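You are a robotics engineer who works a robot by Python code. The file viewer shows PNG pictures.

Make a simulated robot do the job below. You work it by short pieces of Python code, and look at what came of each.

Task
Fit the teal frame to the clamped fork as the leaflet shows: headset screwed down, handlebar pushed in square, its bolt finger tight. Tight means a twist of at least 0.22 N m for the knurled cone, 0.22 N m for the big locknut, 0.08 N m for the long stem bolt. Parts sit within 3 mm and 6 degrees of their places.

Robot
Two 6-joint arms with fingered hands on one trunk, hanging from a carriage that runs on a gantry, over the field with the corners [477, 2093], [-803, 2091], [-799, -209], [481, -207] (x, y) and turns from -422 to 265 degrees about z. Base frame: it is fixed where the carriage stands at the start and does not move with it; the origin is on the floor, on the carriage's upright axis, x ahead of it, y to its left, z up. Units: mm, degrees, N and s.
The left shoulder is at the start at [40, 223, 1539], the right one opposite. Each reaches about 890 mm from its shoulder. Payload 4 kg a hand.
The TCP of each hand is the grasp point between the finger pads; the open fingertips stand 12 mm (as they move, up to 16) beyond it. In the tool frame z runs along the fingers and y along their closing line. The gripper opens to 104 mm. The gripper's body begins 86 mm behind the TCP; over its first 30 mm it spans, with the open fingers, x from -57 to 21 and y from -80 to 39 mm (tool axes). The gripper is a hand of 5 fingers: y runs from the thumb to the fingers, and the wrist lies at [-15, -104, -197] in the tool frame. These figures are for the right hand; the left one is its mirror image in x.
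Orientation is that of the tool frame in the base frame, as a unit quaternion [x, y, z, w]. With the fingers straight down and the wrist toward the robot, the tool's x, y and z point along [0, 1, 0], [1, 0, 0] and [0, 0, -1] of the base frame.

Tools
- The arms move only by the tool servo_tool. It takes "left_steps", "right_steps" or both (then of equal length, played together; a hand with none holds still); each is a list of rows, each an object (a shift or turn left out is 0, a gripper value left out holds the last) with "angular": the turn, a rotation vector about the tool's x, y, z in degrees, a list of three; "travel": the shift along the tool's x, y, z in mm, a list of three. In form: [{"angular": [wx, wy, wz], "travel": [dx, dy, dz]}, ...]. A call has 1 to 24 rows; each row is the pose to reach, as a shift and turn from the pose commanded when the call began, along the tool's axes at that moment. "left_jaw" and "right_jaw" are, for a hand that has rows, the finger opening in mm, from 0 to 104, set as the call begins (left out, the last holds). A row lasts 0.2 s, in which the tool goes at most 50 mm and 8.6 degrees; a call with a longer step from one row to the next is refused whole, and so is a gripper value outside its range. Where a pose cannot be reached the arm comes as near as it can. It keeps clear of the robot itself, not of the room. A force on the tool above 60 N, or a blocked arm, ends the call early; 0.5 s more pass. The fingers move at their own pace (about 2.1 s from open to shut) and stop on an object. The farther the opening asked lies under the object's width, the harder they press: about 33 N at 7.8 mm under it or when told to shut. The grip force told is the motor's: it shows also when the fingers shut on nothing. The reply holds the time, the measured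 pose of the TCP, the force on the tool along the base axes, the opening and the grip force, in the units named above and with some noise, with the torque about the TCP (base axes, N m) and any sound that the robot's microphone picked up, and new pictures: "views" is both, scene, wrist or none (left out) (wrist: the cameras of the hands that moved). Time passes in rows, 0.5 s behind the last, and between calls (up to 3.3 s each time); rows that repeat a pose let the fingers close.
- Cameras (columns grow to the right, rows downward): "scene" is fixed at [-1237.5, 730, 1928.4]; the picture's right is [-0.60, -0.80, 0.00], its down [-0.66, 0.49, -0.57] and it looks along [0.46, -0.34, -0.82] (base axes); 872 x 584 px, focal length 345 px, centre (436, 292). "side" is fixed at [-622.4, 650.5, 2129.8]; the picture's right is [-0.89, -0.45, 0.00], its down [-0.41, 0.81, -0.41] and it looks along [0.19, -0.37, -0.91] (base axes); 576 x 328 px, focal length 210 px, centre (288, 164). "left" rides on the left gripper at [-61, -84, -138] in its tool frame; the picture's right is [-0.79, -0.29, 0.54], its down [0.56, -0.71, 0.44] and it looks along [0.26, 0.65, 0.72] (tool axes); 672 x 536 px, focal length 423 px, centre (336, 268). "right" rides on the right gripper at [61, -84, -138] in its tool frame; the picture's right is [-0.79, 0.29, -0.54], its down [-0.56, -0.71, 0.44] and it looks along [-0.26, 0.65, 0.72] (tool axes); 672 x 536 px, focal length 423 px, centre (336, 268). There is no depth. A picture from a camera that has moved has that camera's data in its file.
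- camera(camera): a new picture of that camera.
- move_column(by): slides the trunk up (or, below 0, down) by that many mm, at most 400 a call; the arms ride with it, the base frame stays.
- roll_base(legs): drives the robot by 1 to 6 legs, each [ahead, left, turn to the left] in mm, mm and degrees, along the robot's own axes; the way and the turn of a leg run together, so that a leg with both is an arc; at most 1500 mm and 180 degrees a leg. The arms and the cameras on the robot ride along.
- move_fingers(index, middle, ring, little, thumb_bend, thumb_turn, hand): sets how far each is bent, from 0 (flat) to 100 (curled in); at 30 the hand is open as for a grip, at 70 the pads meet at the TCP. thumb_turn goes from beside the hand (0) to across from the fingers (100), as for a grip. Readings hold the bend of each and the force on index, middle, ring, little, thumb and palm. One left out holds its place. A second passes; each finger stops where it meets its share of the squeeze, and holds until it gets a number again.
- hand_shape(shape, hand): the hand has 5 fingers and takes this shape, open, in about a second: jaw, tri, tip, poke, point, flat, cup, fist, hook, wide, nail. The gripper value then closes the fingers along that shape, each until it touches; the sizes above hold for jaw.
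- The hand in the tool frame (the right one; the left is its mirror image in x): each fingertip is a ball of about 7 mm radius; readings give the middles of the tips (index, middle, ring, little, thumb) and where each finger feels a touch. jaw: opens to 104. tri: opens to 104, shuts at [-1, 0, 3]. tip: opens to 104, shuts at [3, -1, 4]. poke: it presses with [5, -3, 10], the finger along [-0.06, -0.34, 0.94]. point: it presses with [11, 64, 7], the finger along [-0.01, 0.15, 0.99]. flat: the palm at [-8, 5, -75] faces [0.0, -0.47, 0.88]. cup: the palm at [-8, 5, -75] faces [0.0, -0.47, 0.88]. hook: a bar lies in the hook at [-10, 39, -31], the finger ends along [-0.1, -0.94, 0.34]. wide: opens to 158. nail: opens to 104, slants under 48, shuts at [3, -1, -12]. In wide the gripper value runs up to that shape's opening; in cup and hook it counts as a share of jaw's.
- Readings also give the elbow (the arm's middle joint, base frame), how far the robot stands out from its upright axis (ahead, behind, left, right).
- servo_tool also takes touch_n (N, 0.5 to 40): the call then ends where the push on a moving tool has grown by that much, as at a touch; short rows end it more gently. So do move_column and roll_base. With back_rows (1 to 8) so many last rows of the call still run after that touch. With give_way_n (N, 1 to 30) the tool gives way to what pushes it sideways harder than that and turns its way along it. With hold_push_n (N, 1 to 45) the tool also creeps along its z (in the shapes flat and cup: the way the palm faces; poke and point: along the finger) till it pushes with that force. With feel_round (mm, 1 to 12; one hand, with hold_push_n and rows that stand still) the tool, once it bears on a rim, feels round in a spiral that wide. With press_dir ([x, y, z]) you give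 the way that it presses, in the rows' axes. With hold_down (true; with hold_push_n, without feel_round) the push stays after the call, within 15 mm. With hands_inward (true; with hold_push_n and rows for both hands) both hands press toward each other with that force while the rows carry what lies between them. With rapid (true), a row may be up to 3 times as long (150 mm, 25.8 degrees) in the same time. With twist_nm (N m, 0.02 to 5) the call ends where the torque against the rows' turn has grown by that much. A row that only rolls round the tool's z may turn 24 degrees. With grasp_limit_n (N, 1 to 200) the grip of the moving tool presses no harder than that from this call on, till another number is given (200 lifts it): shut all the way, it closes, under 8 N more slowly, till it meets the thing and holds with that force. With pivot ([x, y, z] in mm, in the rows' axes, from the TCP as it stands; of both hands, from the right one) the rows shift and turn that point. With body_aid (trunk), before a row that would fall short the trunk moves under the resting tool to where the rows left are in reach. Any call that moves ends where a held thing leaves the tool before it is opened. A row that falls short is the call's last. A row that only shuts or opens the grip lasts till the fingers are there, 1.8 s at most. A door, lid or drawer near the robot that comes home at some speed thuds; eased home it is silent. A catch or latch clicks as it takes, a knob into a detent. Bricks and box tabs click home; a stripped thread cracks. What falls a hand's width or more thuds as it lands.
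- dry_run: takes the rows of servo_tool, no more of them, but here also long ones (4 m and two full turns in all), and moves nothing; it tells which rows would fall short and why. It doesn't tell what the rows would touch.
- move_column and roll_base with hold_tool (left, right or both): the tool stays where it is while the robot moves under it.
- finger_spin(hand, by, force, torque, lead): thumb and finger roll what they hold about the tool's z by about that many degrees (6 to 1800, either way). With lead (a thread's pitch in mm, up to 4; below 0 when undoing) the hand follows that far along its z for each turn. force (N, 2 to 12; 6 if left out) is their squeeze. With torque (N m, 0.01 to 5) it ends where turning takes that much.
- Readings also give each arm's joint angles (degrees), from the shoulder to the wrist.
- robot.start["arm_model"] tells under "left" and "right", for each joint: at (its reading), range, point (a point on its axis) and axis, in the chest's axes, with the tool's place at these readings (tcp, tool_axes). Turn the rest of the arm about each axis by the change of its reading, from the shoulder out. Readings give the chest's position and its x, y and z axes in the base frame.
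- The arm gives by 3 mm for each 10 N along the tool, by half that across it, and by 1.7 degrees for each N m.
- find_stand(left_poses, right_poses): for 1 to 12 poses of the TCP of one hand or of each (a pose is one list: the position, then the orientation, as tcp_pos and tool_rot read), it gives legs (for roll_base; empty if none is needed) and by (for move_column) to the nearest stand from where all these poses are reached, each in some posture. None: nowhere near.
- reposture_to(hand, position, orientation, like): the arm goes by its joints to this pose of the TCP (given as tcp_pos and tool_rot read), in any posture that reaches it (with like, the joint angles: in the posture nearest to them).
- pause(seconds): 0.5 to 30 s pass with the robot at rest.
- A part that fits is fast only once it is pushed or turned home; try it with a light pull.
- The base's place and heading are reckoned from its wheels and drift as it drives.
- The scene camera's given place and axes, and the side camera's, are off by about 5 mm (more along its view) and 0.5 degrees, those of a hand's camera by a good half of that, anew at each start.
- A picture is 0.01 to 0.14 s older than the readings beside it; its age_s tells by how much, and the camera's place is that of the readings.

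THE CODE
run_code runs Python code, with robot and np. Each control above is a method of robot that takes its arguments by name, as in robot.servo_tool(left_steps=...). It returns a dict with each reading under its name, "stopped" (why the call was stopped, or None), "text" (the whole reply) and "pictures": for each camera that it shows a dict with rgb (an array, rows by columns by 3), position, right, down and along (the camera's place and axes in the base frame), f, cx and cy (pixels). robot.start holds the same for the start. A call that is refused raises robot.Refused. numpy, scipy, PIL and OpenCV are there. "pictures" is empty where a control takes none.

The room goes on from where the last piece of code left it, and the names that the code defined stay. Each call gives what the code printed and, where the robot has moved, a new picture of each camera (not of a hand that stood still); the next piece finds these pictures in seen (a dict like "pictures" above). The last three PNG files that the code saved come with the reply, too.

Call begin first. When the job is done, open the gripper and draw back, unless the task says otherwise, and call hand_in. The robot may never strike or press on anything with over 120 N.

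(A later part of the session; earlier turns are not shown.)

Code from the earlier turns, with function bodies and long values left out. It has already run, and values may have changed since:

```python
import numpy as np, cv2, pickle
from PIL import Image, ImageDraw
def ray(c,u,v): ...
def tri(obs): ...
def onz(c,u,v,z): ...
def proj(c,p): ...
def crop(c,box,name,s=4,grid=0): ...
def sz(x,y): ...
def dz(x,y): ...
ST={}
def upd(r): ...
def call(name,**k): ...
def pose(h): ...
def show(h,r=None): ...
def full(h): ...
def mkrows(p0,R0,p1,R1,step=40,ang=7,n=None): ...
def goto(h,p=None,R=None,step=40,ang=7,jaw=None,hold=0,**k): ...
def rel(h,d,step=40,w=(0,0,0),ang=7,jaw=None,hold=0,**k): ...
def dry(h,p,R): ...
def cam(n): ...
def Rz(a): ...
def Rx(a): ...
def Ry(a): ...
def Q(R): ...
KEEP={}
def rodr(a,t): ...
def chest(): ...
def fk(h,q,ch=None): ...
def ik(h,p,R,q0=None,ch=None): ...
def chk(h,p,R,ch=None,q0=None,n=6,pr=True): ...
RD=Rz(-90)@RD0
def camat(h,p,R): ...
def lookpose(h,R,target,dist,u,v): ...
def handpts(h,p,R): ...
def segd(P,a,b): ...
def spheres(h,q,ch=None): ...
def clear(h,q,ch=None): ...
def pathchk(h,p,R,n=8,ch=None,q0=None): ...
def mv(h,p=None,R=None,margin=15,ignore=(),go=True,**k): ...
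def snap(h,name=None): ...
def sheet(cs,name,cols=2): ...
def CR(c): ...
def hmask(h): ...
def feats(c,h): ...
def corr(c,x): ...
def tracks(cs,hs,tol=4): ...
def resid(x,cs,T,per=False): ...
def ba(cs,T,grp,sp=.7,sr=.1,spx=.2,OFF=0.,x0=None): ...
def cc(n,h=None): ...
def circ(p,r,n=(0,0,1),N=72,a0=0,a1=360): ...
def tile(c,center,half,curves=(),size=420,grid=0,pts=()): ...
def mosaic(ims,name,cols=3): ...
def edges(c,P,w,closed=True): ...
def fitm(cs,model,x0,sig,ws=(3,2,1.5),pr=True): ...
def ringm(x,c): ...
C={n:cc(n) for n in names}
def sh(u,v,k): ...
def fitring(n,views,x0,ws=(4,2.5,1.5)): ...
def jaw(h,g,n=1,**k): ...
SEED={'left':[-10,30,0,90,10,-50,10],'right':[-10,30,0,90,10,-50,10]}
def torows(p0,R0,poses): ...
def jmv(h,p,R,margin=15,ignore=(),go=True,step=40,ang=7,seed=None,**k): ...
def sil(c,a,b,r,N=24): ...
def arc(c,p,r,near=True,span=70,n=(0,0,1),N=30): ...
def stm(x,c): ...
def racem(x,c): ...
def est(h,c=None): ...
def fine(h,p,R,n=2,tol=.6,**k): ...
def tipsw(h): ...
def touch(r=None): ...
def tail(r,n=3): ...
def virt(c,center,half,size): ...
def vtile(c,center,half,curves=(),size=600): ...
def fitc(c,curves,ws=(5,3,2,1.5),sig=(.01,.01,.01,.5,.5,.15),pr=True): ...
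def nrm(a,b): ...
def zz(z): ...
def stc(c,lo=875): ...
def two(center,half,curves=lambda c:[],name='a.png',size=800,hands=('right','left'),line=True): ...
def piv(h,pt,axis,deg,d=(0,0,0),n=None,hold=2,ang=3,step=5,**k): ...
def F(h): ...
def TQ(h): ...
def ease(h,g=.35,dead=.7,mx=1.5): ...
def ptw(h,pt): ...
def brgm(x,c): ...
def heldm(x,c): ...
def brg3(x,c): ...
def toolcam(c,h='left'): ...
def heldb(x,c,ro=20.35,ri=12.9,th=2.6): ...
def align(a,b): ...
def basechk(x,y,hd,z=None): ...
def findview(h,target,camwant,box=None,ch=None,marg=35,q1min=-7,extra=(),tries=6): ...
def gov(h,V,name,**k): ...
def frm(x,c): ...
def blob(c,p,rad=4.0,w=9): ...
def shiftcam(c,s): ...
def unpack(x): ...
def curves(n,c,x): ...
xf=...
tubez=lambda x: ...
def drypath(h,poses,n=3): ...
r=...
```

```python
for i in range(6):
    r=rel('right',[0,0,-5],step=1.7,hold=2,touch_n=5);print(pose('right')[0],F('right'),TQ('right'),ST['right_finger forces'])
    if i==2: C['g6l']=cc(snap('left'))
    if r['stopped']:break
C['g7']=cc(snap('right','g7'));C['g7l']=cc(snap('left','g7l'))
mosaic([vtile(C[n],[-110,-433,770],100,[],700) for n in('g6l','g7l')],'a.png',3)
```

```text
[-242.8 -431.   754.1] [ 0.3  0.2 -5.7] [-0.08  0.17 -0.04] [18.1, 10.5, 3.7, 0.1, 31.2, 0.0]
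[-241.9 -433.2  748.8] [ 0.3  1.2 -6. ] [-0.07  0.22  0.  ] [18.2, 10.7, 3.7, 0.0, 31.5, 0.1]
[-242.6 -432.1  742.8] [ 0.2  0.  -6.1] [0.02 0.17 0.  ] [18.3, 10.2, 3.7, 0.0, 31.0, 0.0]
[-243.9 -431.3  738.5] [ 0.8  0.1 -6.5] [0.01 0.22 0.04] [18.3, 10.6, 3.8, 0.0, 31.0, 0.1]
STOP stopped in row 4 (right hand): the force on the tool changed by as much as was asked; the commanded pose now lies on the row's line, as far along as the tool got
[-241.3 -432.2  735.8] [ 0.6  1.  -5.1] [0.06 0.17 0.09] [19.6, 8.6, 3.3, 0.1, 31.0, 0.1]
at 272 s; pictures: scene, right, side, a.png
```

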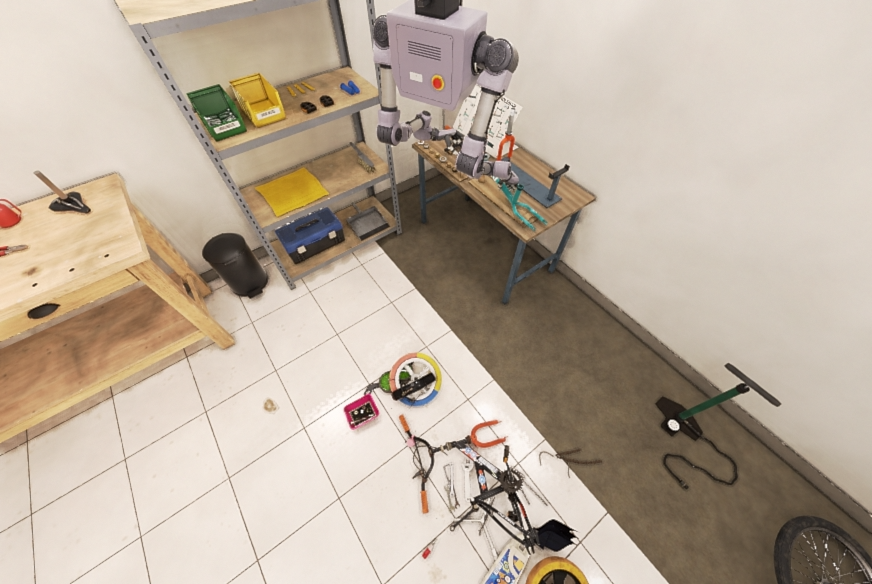

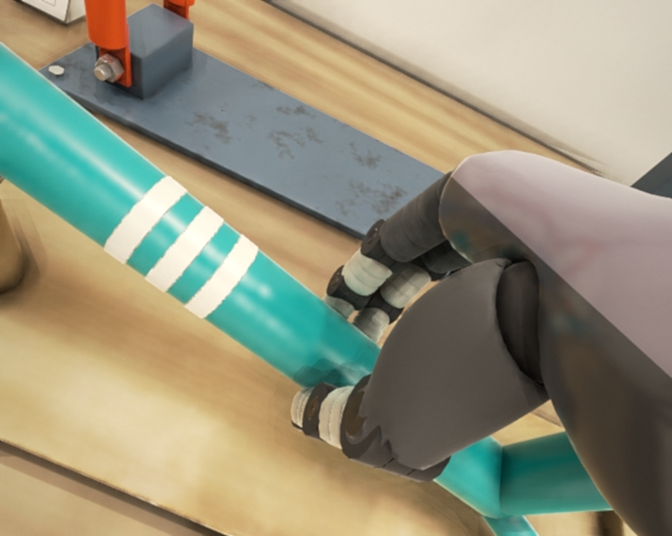

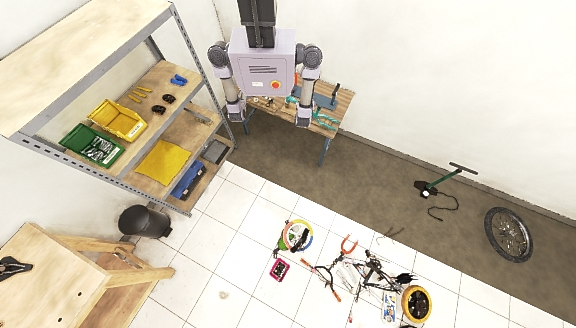

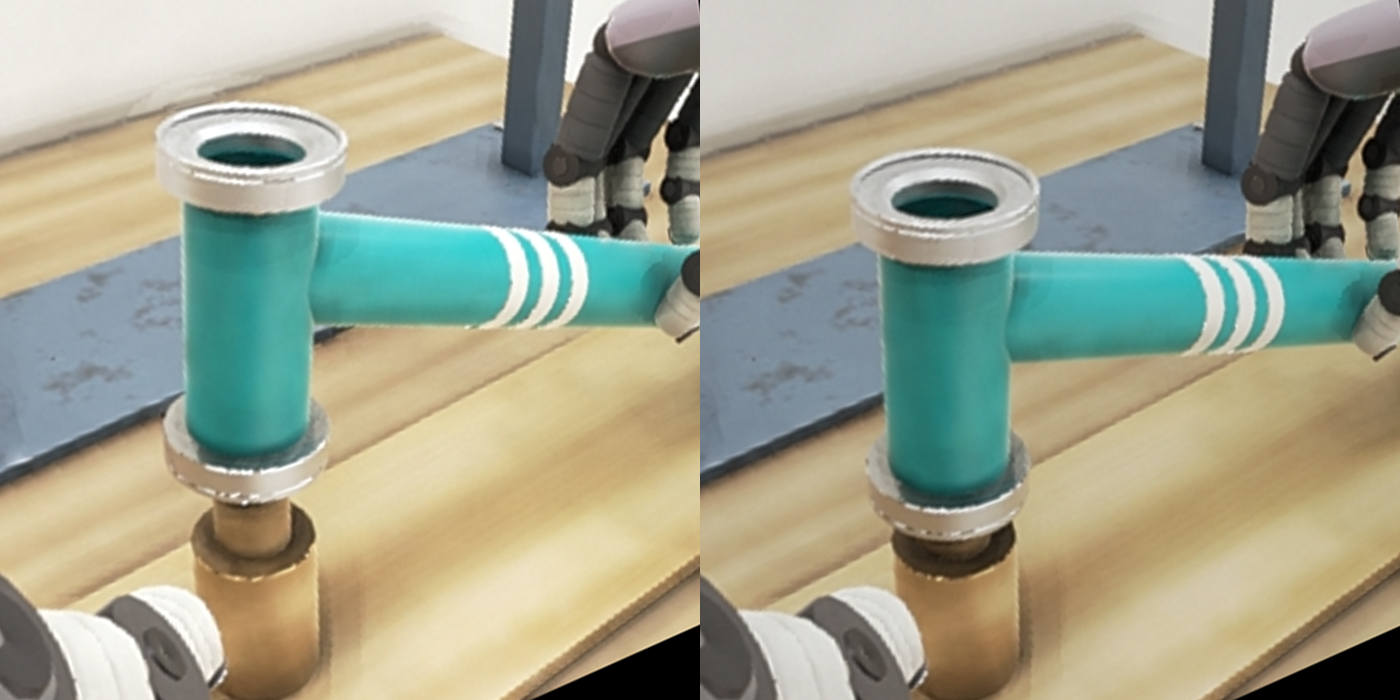

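```python
r=rel('right',[-1.2,1.2,1],hold=2);print(pose('right')[0],F('right'),TQ('right'))
for i in range(5):
    r=rel('right',[0,0,-2.5],step=1.3,hold=2,touch_n=6);print(pose('right')[0],F('right'),TQ('right'),ST['right_finger forces'])
    if r['stopped'] or F('right')[2]>-1.5:break
C['g7']=cc(snap('right','g7'));C['g7l']=cc(snap('left','g7l'))
mosaic([vtile(C[n],[-110,-433,770],100,[],700) for n in('g0l','g7l')],'a.png',3)
```

```text
[-241.9 -431.1  737.5] [ 0.2 -0.7 -6.8] [0.02 0.15 0.09]
[-241.4 -429.6  734.9] [ 2.4  1.8 -5.8] [0.01 0.17 0.08] [19.5, 7.8, 3.2, 0.0, 31.3, 0.0]
[-242.1 -430.1  733.1] [ 2.6  1.3 -4.2] [0.02 0.19 0.05] [19.2, 7.7, 3.7, 0.1, 31.6, 0.0]
[-242.7 -431.5  729.7] [ 1.8  0.5 -5.3] [0.03 0.15 0.05] [20.0, 7.8, 3.6, 0.1, 30.9, 0.0]
[-243.1 -430.2  727.4] [ 2.   2.6 -6. ] [-0.01  0.13  0.01] [19.2, 7.6, 3.5, 0.3, 31.3, 0.0]
[-242.  -431.7  726. ] [ 0.7  1.2 -4. ] [0.01 0.17 0.07] [19.3, 7.5, 3.3, 0.6, 31.2, 0.0]
at 279 s; pictures: scene, right, side, a.png
```

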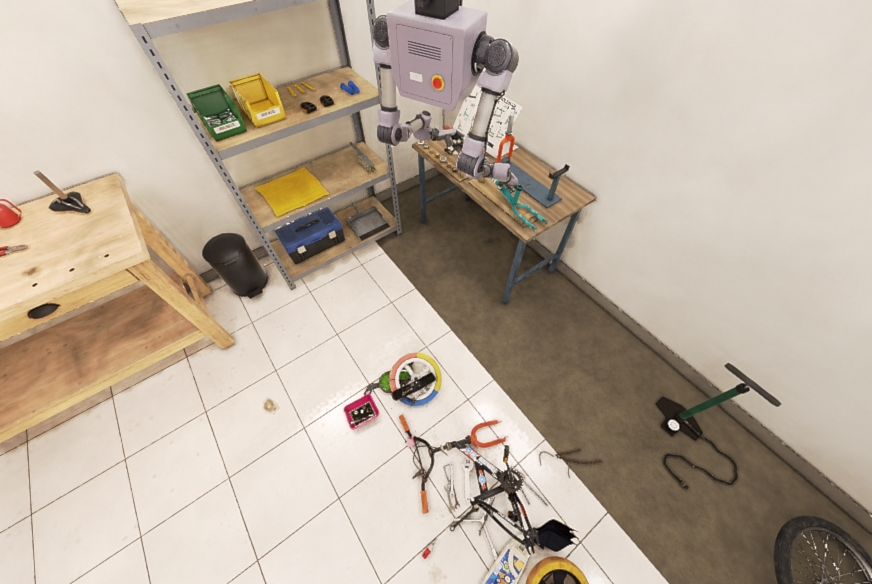

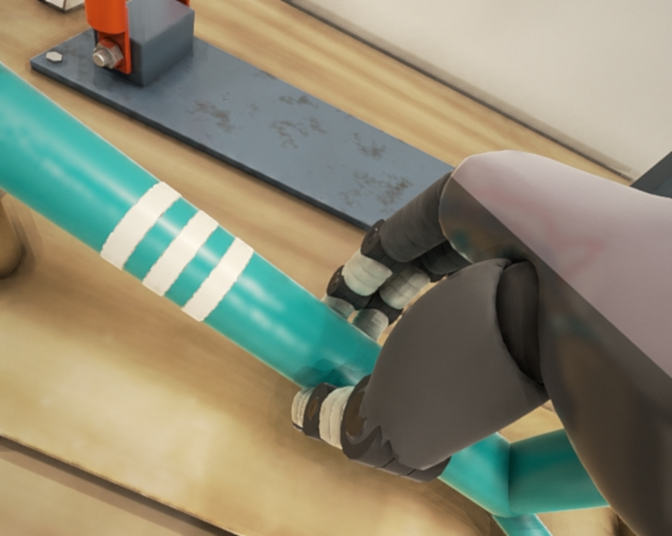

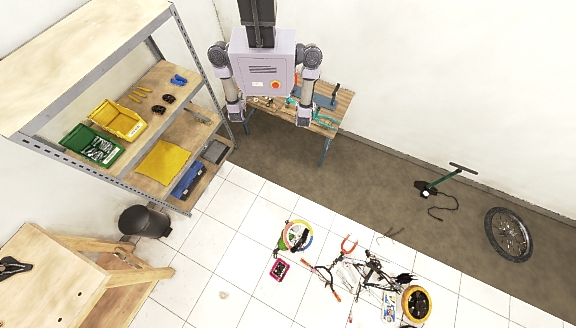

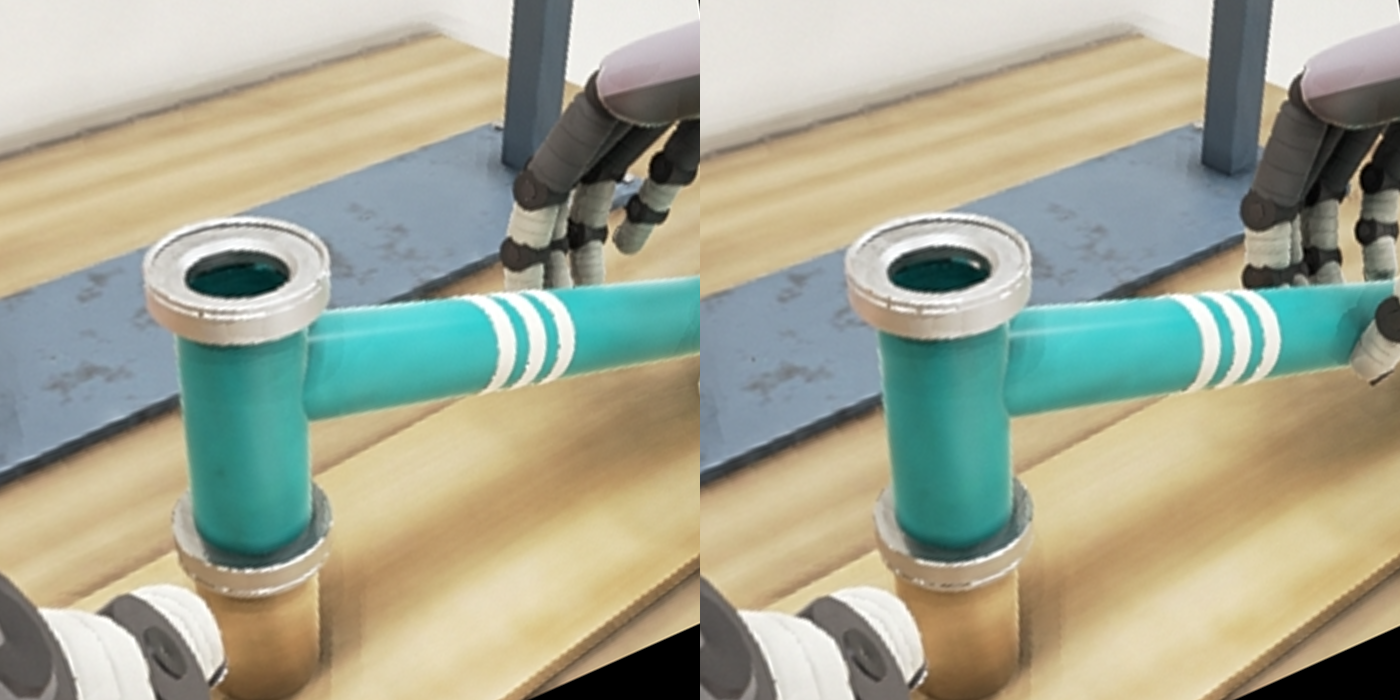

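```python
r=rel('right',[0.5,0.5,-1.5],hold=2);print(F('right'),TQ('right'))
r=jaw('right',70,4);show('right');print(tail(r))
r=rel('right',[10,0,40],step=10,touch_n=6)
r=rel('right',[10,-10,90],step=25,touch_n=10);show('right')
RHL=Rz(-20)@RD;RHR=Rz(60)@RD
GL=np.array([-75,-433.3,806.5]);GR=np.array([-352,-433,797.])
for bx,by,bz in[(-230,-100,1400),(-230,-60,1440),(-230,-100,1480)]:
    ch=(np.array([bx,by,bz]),Rz(-90));print(bx,by,bz)
    for d in[(0,0,0),(0,0,60),(0,-50,200),(0,-80,300),(37,-199,300),(37,-199,152)]:
        print('  ',d,*[(lambda q,e:(q.round(0),round(e)))(*ik(h,g+d,R,SEED[h],ch)) for h,g,R in(('left',GL,RHL),('right',GR,RHR))])
```

```text
[1.6 2.1 0.7] [0.04 0.14 0.05]
right p [-243.2 -431.3  726.4] F [0.2 0.3 0.9] T [0.01 0.03 0.01] gap 71.1 grip 0.1 ff [0.0, 0.1, 0.1, 0.0, 0.1, 0.1] stop None
["right joints allow a turn about the tool's z of: [50.0, 0.0]"]
right p [-221.8 -439.   853.2] F [ 0.4 -0.9 -0.1] T [ 0.   -0.01  0.02] gap 71.1 grip 0.1 ff [0.1, 0.0, 0.0, 0.0, 0.1, 0.0] stop None
-230 -100 1400
   (0, 0, 0) (array([-22., -16.,   0., 107.,   4., -52., -32.]), 0) (array([-14., -10.,   0., 103.,  24., -73., -68.]), 0)
   (0, 0, 60) (array([-23., -20.,   0., 119.,   1., -62., -34.]), 0) (array([-15., -13.,   0., 114.,  21., -83., -65.]), 0)
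   (0, -50, 200) (array([ -7., -22.,   0., 133.,  -2., -93., -30.]), 11) (array([  -0.,  -18.,    0.,  127.,   15., -108.,  -56.]), 0)
   (0, -80, 300) (array([  11.,  -22.,    0.,  136.,   -5., -113.,  -26.]), 15) (array([   9.,   -9.,    0.,  134.,   31., -114.,  -39.]), 27)
   (37, -199, 300) (array([  24.,  -10.,    0.,  115.,    2., -104.,  -18.]), 0) (array([  30.,  -18.,    0.,  104.,   14., -111.,  -46.]), 0)
   (37, -199, 152) (array([ 12.,  -8.,   0., 102.,   5., -79., -20.]), 0) (array([ 20., -15.,   0.,  90.,  17., -90., -54.]), 0)
-230 -60 1440
   (0, 0, 0) (array([-14., -13.,   0.,  94.,   5., -46., -29.]), 0) (array([ -6.,  -8.,   0.,  89.,  26., -66., -69.]), 0)
   (0, 0, 60) (array([-16., -16.,   0., 106.,   2., -56., -30.]), 0) (array([ -8., -10.,   0., 101.,  23., -76., -65.]), 0)
   (0, -50, 200) (array([ -4., -22.,   0., 121.,  -5., -82., -29.]), 0) (array([  3., -14.,   0., 115.,  19., -99., -55.]), 0)
   (0, -80, 300) (array([  10.,  -22.,    0.,  126.,   -7., -101.,  -27.]), 5) (array([  15.,  -15.,    0.,  120.,   18., -114.,  -48.]), 1)
   (37, -199, 300) (array([ 25.,  -8.,   0., 104.,   4., -94., -17.]), 0) (array([  32.,  -15.,    0.,   92.,   17., -102.,  -48.]), 0)
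   (37, -199, 152) (array([ 17.,  -6.,   0.,  87.,   6., -69., -20.]), 0) (array([ 26., -12.,   0.,  74.,  20., -80., -57.]), 0)
-230 -100 1480
   (0, 0, 0) (array([-18., -12.,   0.,  89.,   8., -38., -32.]), 0) (array([-10.,  -8.,   0.,  85.,  29., -60., -74.]), 0)
   (0, 0, 60) (array([-22., -15.,   0., 103.,   5., -48., -32.]), 0) (array([-13., -10.,   0.,  99.,  25., -70., -69.]), 0)
   (0, -50, 200) (array([-13., -22.,   0., 122.,  -3., -75., -32.]), 0) (array([ -5., -14.,   0., 117.,  19., -93., -59.]), 0)
   (0, -80, 300) (array([ -0., -22.,   0., 130.,  -4., -96., -29.]), 9) (array([   6.,  -17.,    0.,  124.,   16., -110.,  -53.]), 0)
   (37, -199, 300) (array([ 16.,  -9.,   0., 109.,   3., -91., -19.]), 0) (array([  23.,  -16.,    0.,   98.,   15., -100.,  -51.]), 0)
   (37, -199, 152) (array([ 10.,  -6.,   0.,  90.,   7., -65., -22.]), 0) (array([ 19., -12.,   0.,  78.,  20., -77., -59.]), 0)
at 290 s; pictures: scene, right, side
```

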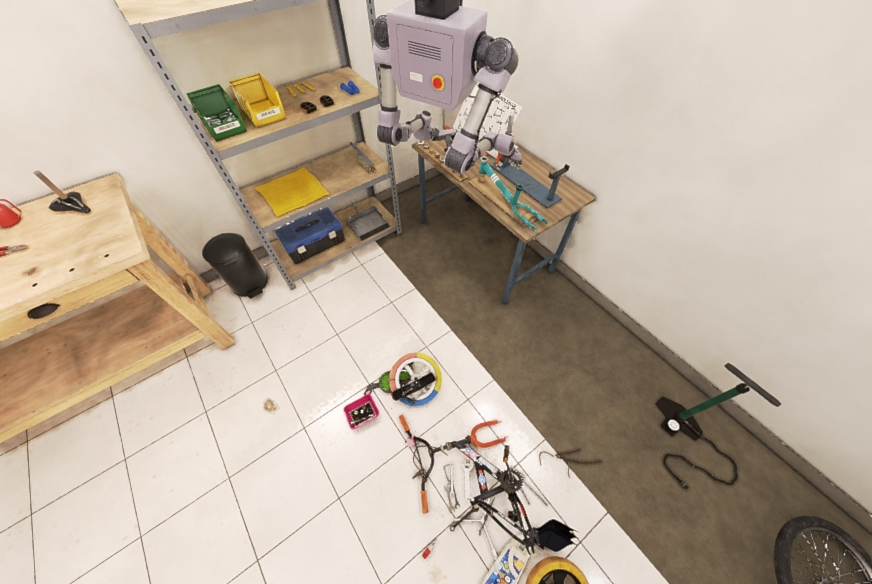

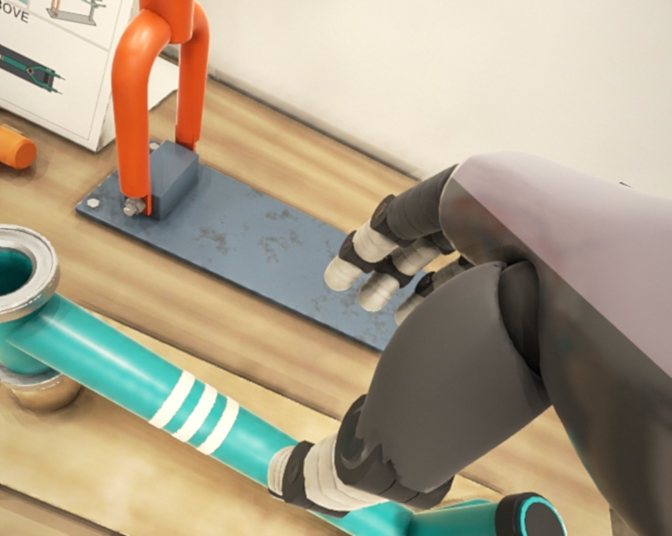

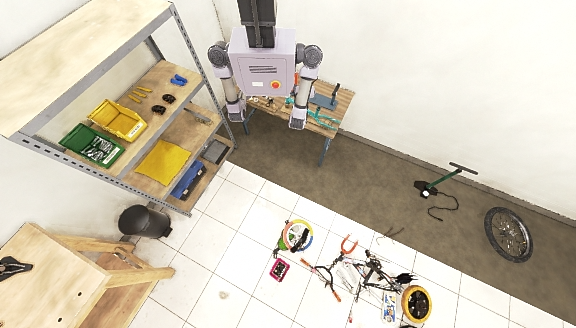

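```python
TL=np.array([0.5,-.5,3.5]);TR=np.array([-0.5,-.5,3.5])
HL=np.array([-75,-433.3,797.]);HR=np.array([-351.3,-433,787.])
def plan(RHL,RHR,stands):
    GL=HL-RHL@TL;GR=HR-RHR@TR
    for bx,by,bz in stands:
        ch=(np.array([bx,by,bz]),Rz(-90));print(bx,by,bz)
        for d in[(0,0,0),(0,0,60),(0,-50,200),(0,-80,300),(37,-199,300),(37,-199,152)]:
            print('  ',d,*[(lambda q,e:(q.round(0),round(e)))(*ik(h,g+d,R,SEED[h],ch)) for h,g,R in(('left',GL,RHL),('right',GR,RHR))])
    for h,g,R in(('left',GL,RHL),('right',GR,RHR)):
        c=camat(h,g,R);print(h,c['position'],proj(c,np.array([[-75,-433,812],[-75,-433,720],[-75,-433,600],[-440,-392,700],[-440,-474,700]])).round(0).tolist())
RHL=Rz(-35)@RD@Ry(-22);RHR=Rz(35)@RD@Ry(30)
plan(RHL,RHR,[(-225,-70,1420),(-225,-100,1460)])
```

```text
-225 -70 1420
   (0, 0, 0) (array([ -7.,   2.,   0.,  92.,  42., -67., -38.]), 0) (array([ -4.,   2.,   0.,  85.,  48., -69., -38.]), 0)
   (0, 0, 60) (array([ -9.,   2.,   0., 105.,  39., -75., -30.]), 0) (array([ -7.,   2.,   0.,  99.,  45., -76., -29.]), 0)
   (0, -50, 200) (array([  1.,   2.,   0., 119.,  39., -95., -15.]), 0) (array([  2.,   2.,   0., 115.,  44., -94., -12.]), 0)
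   (0, -80, 300) (array([  14.,    3.,    0.,  125.,   42., -109.,   -3.]), 0) (array([  13.,    3.,    0.,  121.,   48., -106.,    0.]), 0)
   (37, -199, 300) (array([  31.,    8.,    0.,   97.,   45., -101.,  -11.]), 0) (array([  31.,   -4.,    0.,   92.,   39., -100.,   -8.]), 0)
   (37, -199, 152) (array([ 25.,   6.,   0.,  78.,  43., -83., -27.]), 0) (array([ 27.,  -3.,   0.,  72.,  40., -81., -24.]), 0)
-225 -100 1460
   (0, 0, 0) (array([ -9.,   2.,   0.,  87.,  44., -62., -43.]), 0) (array([ -5.,   2.,   0.,  79.,  51., -64., -44.]), 0)
   (0, 0, 60) (array([-13.,   2.,   0., 101.,  41., -69., -35.]), 0) (array([-10.,   2.,   0.,  95.,  47., -71., -35.]), 0)
   (0, -50, 200) (array([ -5.,   2.,   0., 119.,  38., -90., -19.]), 0) (array([ -4.,   2.,   0., 114.,  44., -89., -16.]), 0)
   (0, -80, 300) (array([   5.,    3.,    0.,  127.,   41., -104.,   -7.]), 0) (array([   5.,    3.,    0.,  123.,   46., -101.,   -4.]), 0)
   (37, -199, 300) (array([ 23.,   8.,   0., 101.,  45., -98., -12.]), 0) (array([ 24.,  -5.,   0.,  96.,  38., -97., -11.]), 0)
   (37, -199, 152) (array([ 20.,   6.,   0.,  79.,  43., -79., -29.]), 0) (array([ 22.,  -3.,   0.,  73.,  40., -77., -27.]), 0)
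left [ -30.56 -362.75  951.58] [[340.0, 343.0], [375.0, 424.0], [397.0, 477.0], [652.0, 106.0], [554.0, 91.0]]
right [-414.04 -373.65  940.26] [[83.0, 43.0], [124.0, 159.0], [158.0, 255.0], [365.0, 667.0], [488.0, 528.0]]
at 290 s; pictures: none, as the robot has not moved
```

```python
rel('left',[20,-30,90],step=25);rel('right',[0,-20,80],step=25)
full('left');full('right')
for s in[(-134,-81,-78),(-134,-81,-90),(-228,-100,-90)]: basechk(*s)
c0,C0=chest();hd=np.degrees(np.arctan2(C0[1,0],C0[0,0]));print(hd)
r=call('roll_base',legs=[[0,0,-90-hd]]);print(r['stopped'],r['robot x, y, heading'],r['chest position'])
c0,C0=chest();d=C0.T@(np.array([-228,-100,c0[2]])-c0)
r=call('roll_base',legs=[[d[0],d[1],0]]);print(r['stopped'],r['robot x, y, heading'],r['chest position'],r['chest axes'])
r=call('move_column',by=35);print(r['chest position'])
for h in('left','right'):
    call('hand_shape',shape='tri',hand=h)
jaw('left',72,2);jaw('right',60,2)
GL=HL-RHL@TL;GR=HR-RHR@TR
jmv('right',GR+[-20,0,110],RHR);jmv('left',GL+[20,0,110],RHL)
call('pause',seconds=.5);C['u1']=cc(snap('left','u1'));C['u2']=cc(snap('right','u2'))
mosaic([vtile(C[n],[-150,-436,760],150,frm(xf,C[n]),800) for n in('u1','u2')],'a.png',2)
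```

```text
left p [  45.1 -380.8  945.9] F [0.4 0.5 0.1] T [-0.01  0.    0.  ] gap 59.9 grip 0.1 ff [0.1, 0.0, 0.0, 0.0, 0.0, 0.0] stop None
  axes x [ 0.73 -0.18 -0.66] y [ 0.09 -0.93  0.35] z [-0.68 -0.31 -0.66] q [-20.7, -5.5, 0.0, 116.9, 60.2, -62.4, -28.2] elbow [15.4, 46.2, 1082.6]
  tips [[-9.2, 35.6, 3.9], [10.2, -4.3, -47.1], [26.1, -6.9, -55.9], [42.0, -9.9, -62.1], [0.3, -38.0, 2.7]] bend [48.0, 93.0, 95.0, 96.0, 46.0, 100.0]
right p [-221.7 -447.3  877.1] F [ 0.2 -0.5 -0.8] T [ 0.01 -0.03  0.01] gap 71.1 grip 0.0 ff [0.0, 0.0, 0.0, 0.1, 0.0, 0.1] stop None
  axes x [0.97 0.   0.26] y [ 0. -1. -0.] z [ 0.26  0.   -0.97] q [-33.7, -10.0, 0.0, 120.0, -8.8, -46.6, 24.6] elbow [-333.4, -33.4, 1114.8]
  tips [[8.6, 40.9, 3.8], [-9.7, 43.5, 4.3], [-30.2, 41.9, -0.4], [-50.8, 39.3, -11.8], [0.5, -42.8, 2.9]] bend [43.0, 43.0, 43.0, 46.0, 43.0, 99.0]
left [ -24. -414.  947.] {}
right [-298. -421.  879.] {'seat': (52, 2)}
left [ -96. -429.  947.] {}
right [-366. -380.  879.] {'seat': (57, 0)}
left [-190. -448.  947.] {}
right [-460. -399.  879.] {}
-65.52379957216037
None [-134.1, -81.3, -90.3] [-134.2, -81.3, 1416.3]
None [-228.4, -96.8, -89.9] [-228.9, -97.8, 1415.3] [[-0.0009, -1.0, 0.0], [1.0, -0.0009, 0.0002], [-0.0002, 0.0, 1.0]]
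[-229.9, -98.1, 1450.5]
at 306 s; pictures: scene, right, left, side, a.png
```

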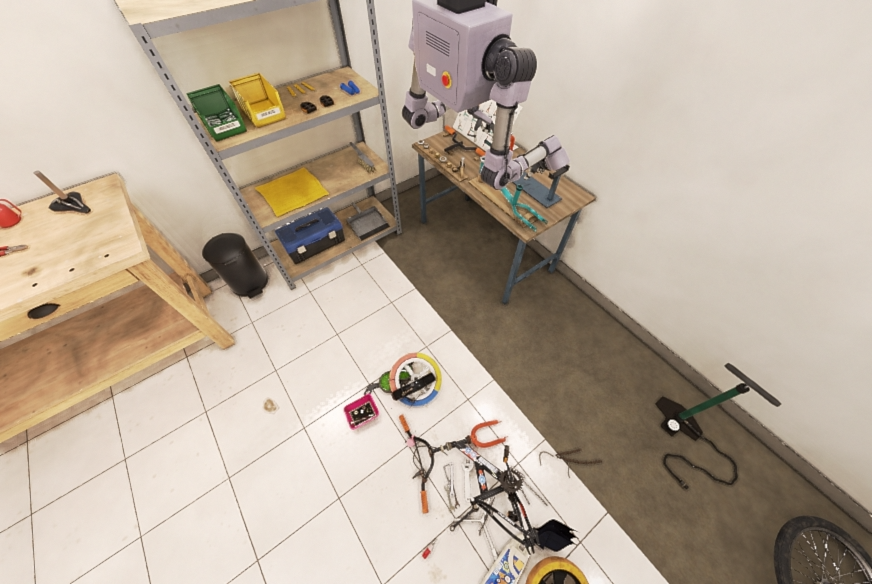

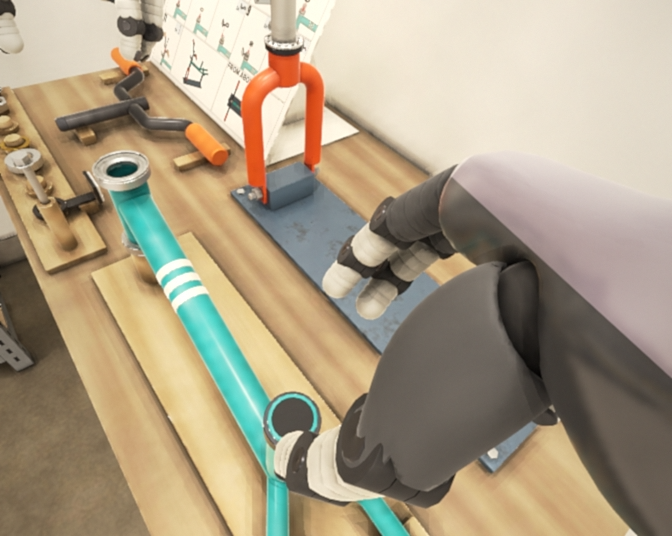

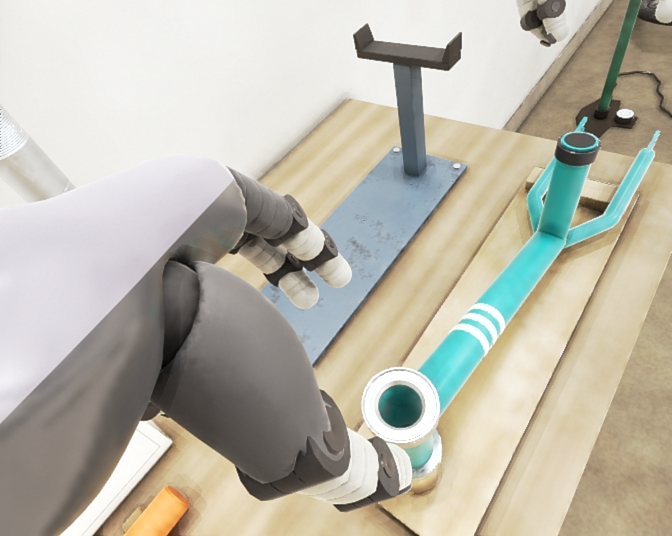

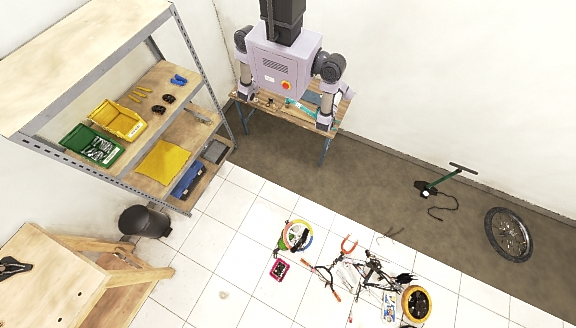

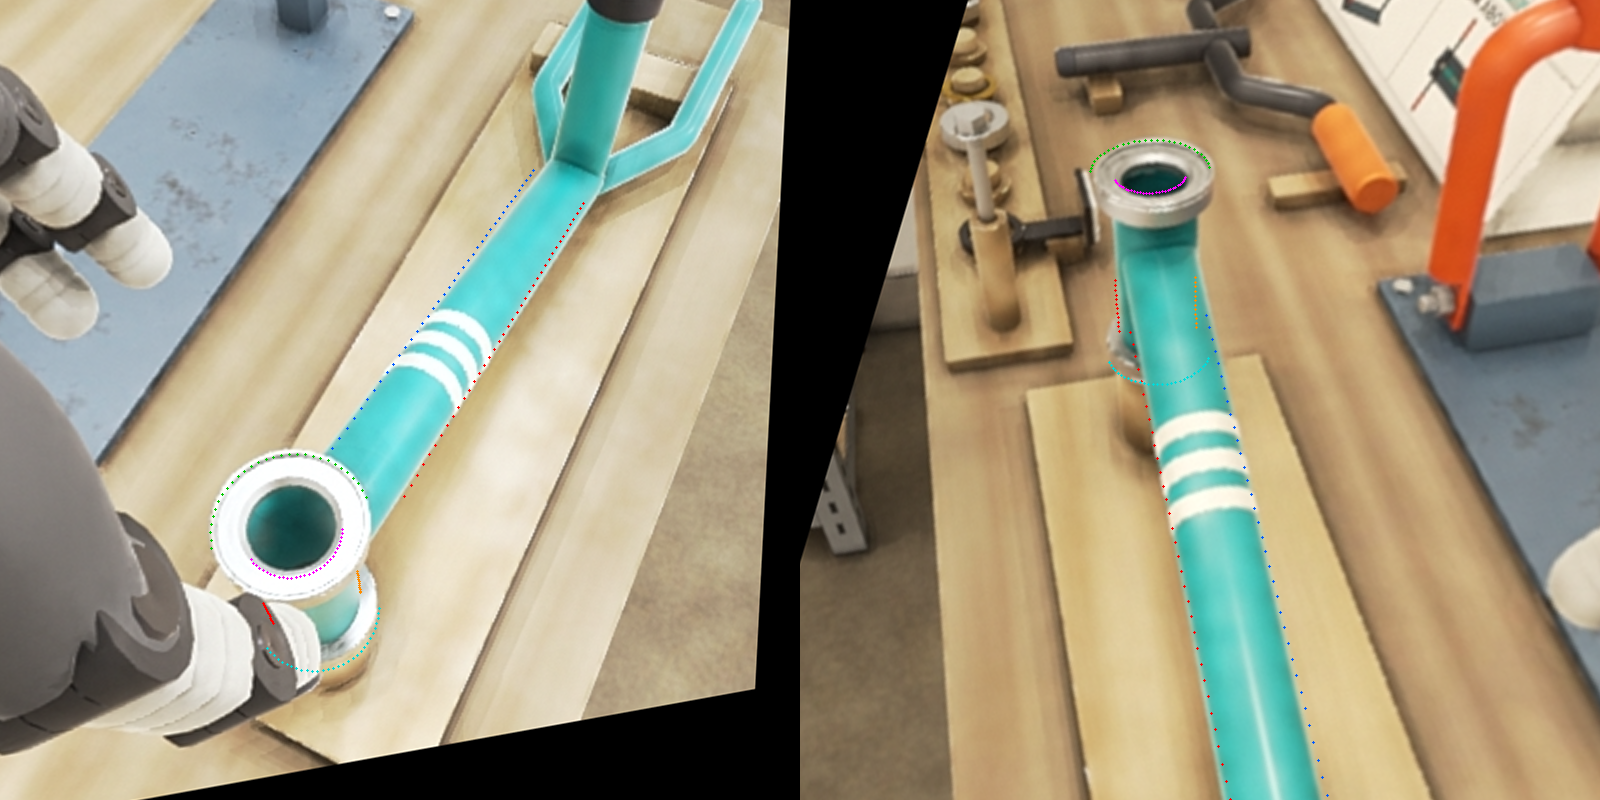

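```python
print('seat',tri([(C['u1'],579,141),(C['u2'],292,415)]),'head',tri([(C['u1'],401,404),(C['u2'],122,167)]))
print('rest',[tri([(C['u1'],*a),(C['s2'],*b),(C['s1'],*c_)]) for a,b,c_ in[((461,32),(42,219),(387,77)),((367,24),(141,136),(318,104))]])
st=tri([(C['u1'],579,141),(C['u2'],292,415)])[0]
HR=st+np.array([2.2,0,-21]);HL=np.array([-75.3,-433.5,797.5]);GL=HL-RHL@TL;GR=HR-RHR@TR
mv('right',GR+[-5,0,45],RHR,margin=3,step=20);fine('right',GR+[0,0,35],RHR,touch_n=5)
r=rel('right',[0,0,-35],step=5,touch_n=3);fine('right',GR,RHR,touch_n=3);show('right')
mv('left',GL+[5,0,45],RHL,margin=3,step=20,ignore=('head',));fine('left',GL+[0,0,35],RHL,touch_n=5)
r=rel('left',[0,0,-35],step=5,touch_n=3);fine('left',GL,RHL,touch_n=3);show('left')
a=cc(snap('right','u3'));b=cc(snap('left','u4'))
mosaic([vtile(a,HL,70,[],600),vtile(b,HR,70,[],600),vtile(a,HR,60,[],600),vtile(b,HL,60,[],600)],'a.png',2)
```

```text
seat (array([-351.43, -428.55,  809.08]), array([0.43, 0.43])) head (array([ -75.96, -434.23,  811.24]), array([0.59, 0.59]))
rest [(array([-401.78, -565.28,  864.67]), array([1.89, 3.45, 1.56])), (array([-402.92, -677.06,  864.77]), array([2.72, 4.01, 1.67]))]
mv right [-355. -430.  836.] q [-10.   2.   0.  94.  47. -70. -35.] ikerr 0.0 {'seat': (20, 1), 'rest': (38, 12)} 
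fine err [0.03 0.29 0.26] [-0.41 -0.09  0.36]
fine err [ 0.39  0.03 -0.72] [-0.1   0.31 -0.14]
right p [-348.7 -429.7  790.8] F [ 0.1 -1.2 -0.5] T [-0.01  0.01 -0.01] gap 59.9 grip 0.0 ff [0.0, 0.1, 0.1, 0.1, 0.0, 0.0] stop None
mv left [ -70. -434.  846.] q [-12.   4.   0. 100.  43. -69. -36.] ikerr 0.0 {'head': (23, 1)} 
fine err [-0.6   0.98  0.02] [-0.08  0.12  0.2 ]
fine err [-0.82  0.81  0.44] [-0.02 -0.41 -0.08]
left p [ -76.1 -434.4  801. ] F [-0.2  0.5  0.1] T [-0.03 -0.03  0.03] gap 71.8 grip 0.1 ff [0.0, 0.0, 0.0, 0.0, 0.0, 0.0] stop None
at 317 s; pictures: scene, right, left, side, a.png
```

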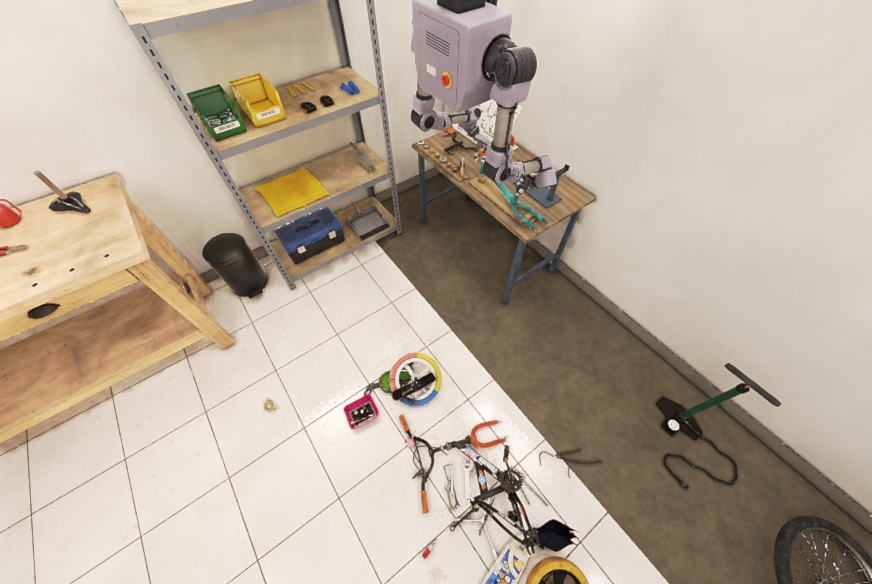

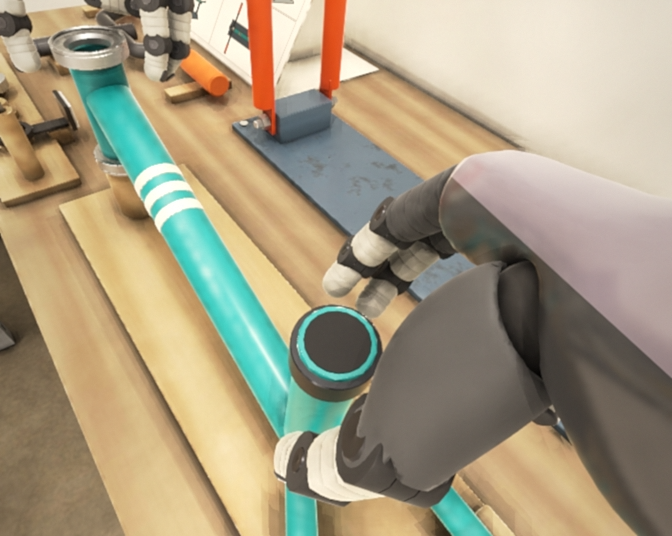

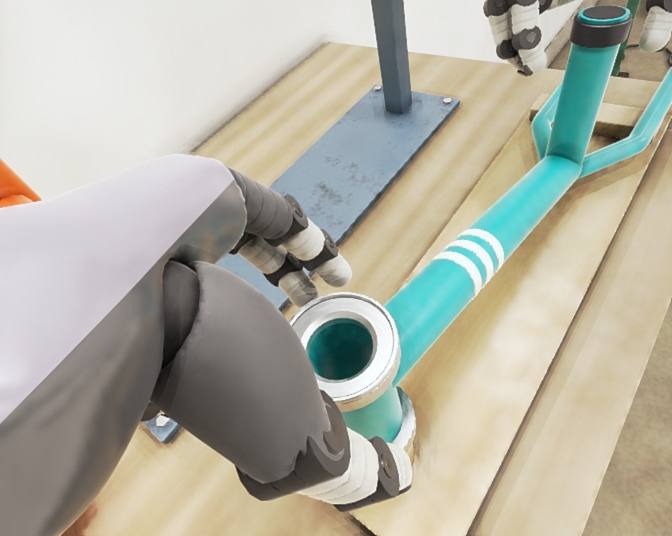

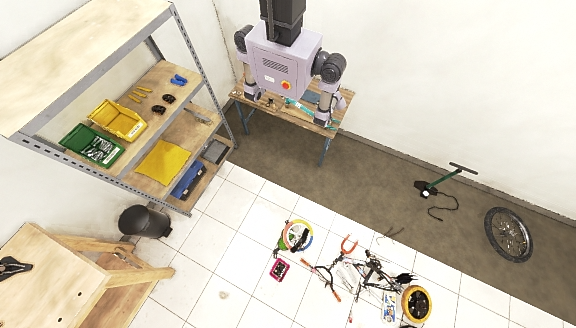

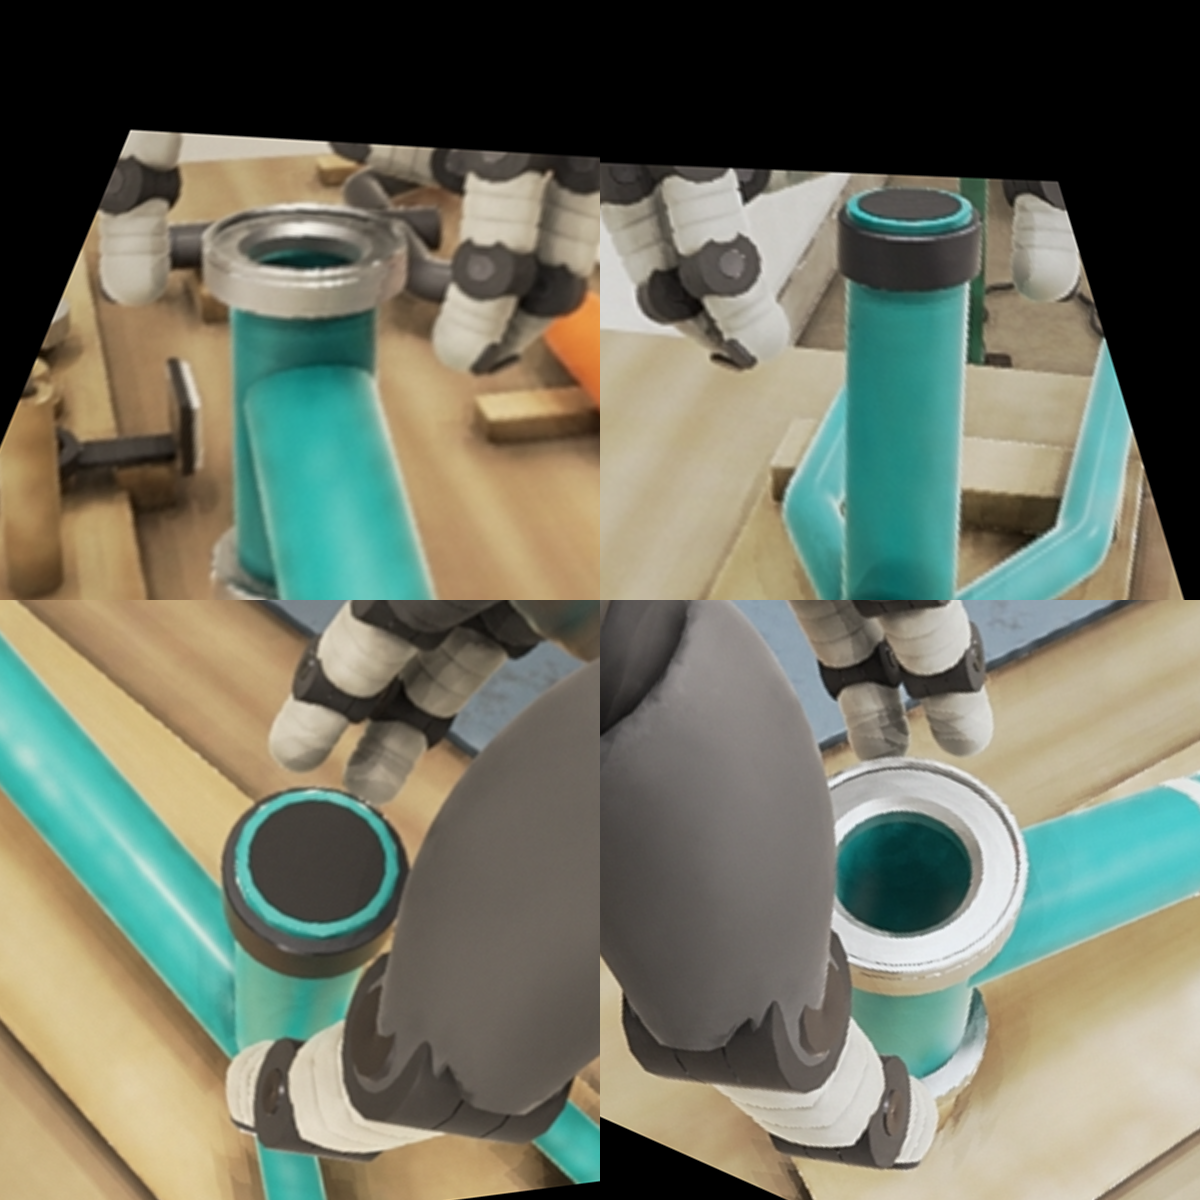

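```python
def both(dl,dr=None,step=10,hold=2,**k):
    dr=dl if dr is None else dr;dl=np.array(dl,float);dr=np.array(dr,float)
    n=max(1,int(np.ceil(max(np.linalg.norm(dl),np.linalg.norm(dr))/step)))
    for h,d in(('left',dl),('right',dr)):
        p,R=pose(h);rows=mkrows(p,R,p+d,R,n=n);k[h+'_steps']=rows+[rows[-1]]*hold
    r=call('servo_tool',**k)
    if r['stopped']: print('STOP',r['stopped'][:120])
    return r
def show2():
    print('L',pose('left')[0],F('left'),TQ('left'),np.array(ST['left_finger forces'])[[0,1,4]],'| R',pose('right')[0],F('right'),TQ('right'),np.array(ST['right_finger forces'])[[0,1,4]])
r=jaw('left',0,4,grasp_limit_n=8);show2();print(tail(r)[:2])
r=jaw('right',0,4,grasp_limit_n=8);show2();print(tail(r)[:2])
r=jaw('left',0,4,grasp_limit_n=22);r=jaw('right',0,4,grasp_limit_n=22);r=call('pause',seconds=1.5);show2();print(tail(r),ST['left_fingertips'],ST['right_fingertips'])
a=cc(snap('right','u5'));b=cc(snap('left','u6'))
mosaic([vtile(a,HL,70,[],600),vtile(b,HR,70,[],600),vtile(a,HR,60,[],600),vtile(b,HL,60,[],600)],'a.png',2)
```

```text
L [ -76.4 -434.5  800.6] [-0.6 -0.7 -0.5] [-0.06  0.04 -0.01] [4.2 3.6 6.6] | R [-348.8 -429.8  790.9] [ 0.6 -0.2  0.4] [0.   0.01 0.01] [0. 0. 0.]
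['left_touch: [[-9.3, 20.8, 0.5], [7.5, 15.3, 3.8], -, -, [-1.2, -24.0, -3.2]]', "left joints allow a turn about the tool's z of: [130.0, -40.0]"]
L [ -75.7 -434.3  799.5] [-1.1 -0.4 -0.2] [-0.02  0.01 -0.07] [4.6 3.4 7.2] | R [-348.7 -429.7  790.9] [ 1.2  0.1 -0.1] [ 0.01 -0.01 -0.03] [4.7 3.1 7.2]
['left_touch: [[-8.2, 20.7, -1.1], [8.1, 15.2, 3.7], -, -, [-2.0, -23.6, -2.8]]', 'right_touch: [[5.0, 10.7, 3.8], [-8.2, 10.8, 5.3], -, -, [0.4, -16.1, 3.3]]']
L [ -75.7 -435.5  800.7] [-0.5  0.7 -1.8] [-0.2   0.07 -0.1 ] [11.5  9.1 20.9] | R [-351.  -429.4  792.5] [-1.1 -0.4  3.2] [-0.03 -0.06  0.01] [11.9  9.7 21.8]
['left_touch: [[-7.8, 20.8, -4.3], [7.2, 13.6, 3.7], -, -, [-1.8, -21.9, -7.4]]', 'right_touch: [[5.5, 11.2, 4.2], [-6.4, 12.1, 6.4], -, -, [-0.1, -15.7, 3.2]]'] [[-6.6, 21.0, 3.3], [9.7, 17.7, 3.0], [26.6, -5.9, -65.3], [42.8, -7.3, -71.1], [-0.1, -23.2, 1.7]] [[6.9, 14.9, 4.2], [-10.2, 14.9, 3.0], [-27.2, -5.3, -65.5], [-42.8, -7.5, -69.6], [0.2, -21.1, 2.8]]
at 327 s; pictures: scene, right, left, side, a.png
```

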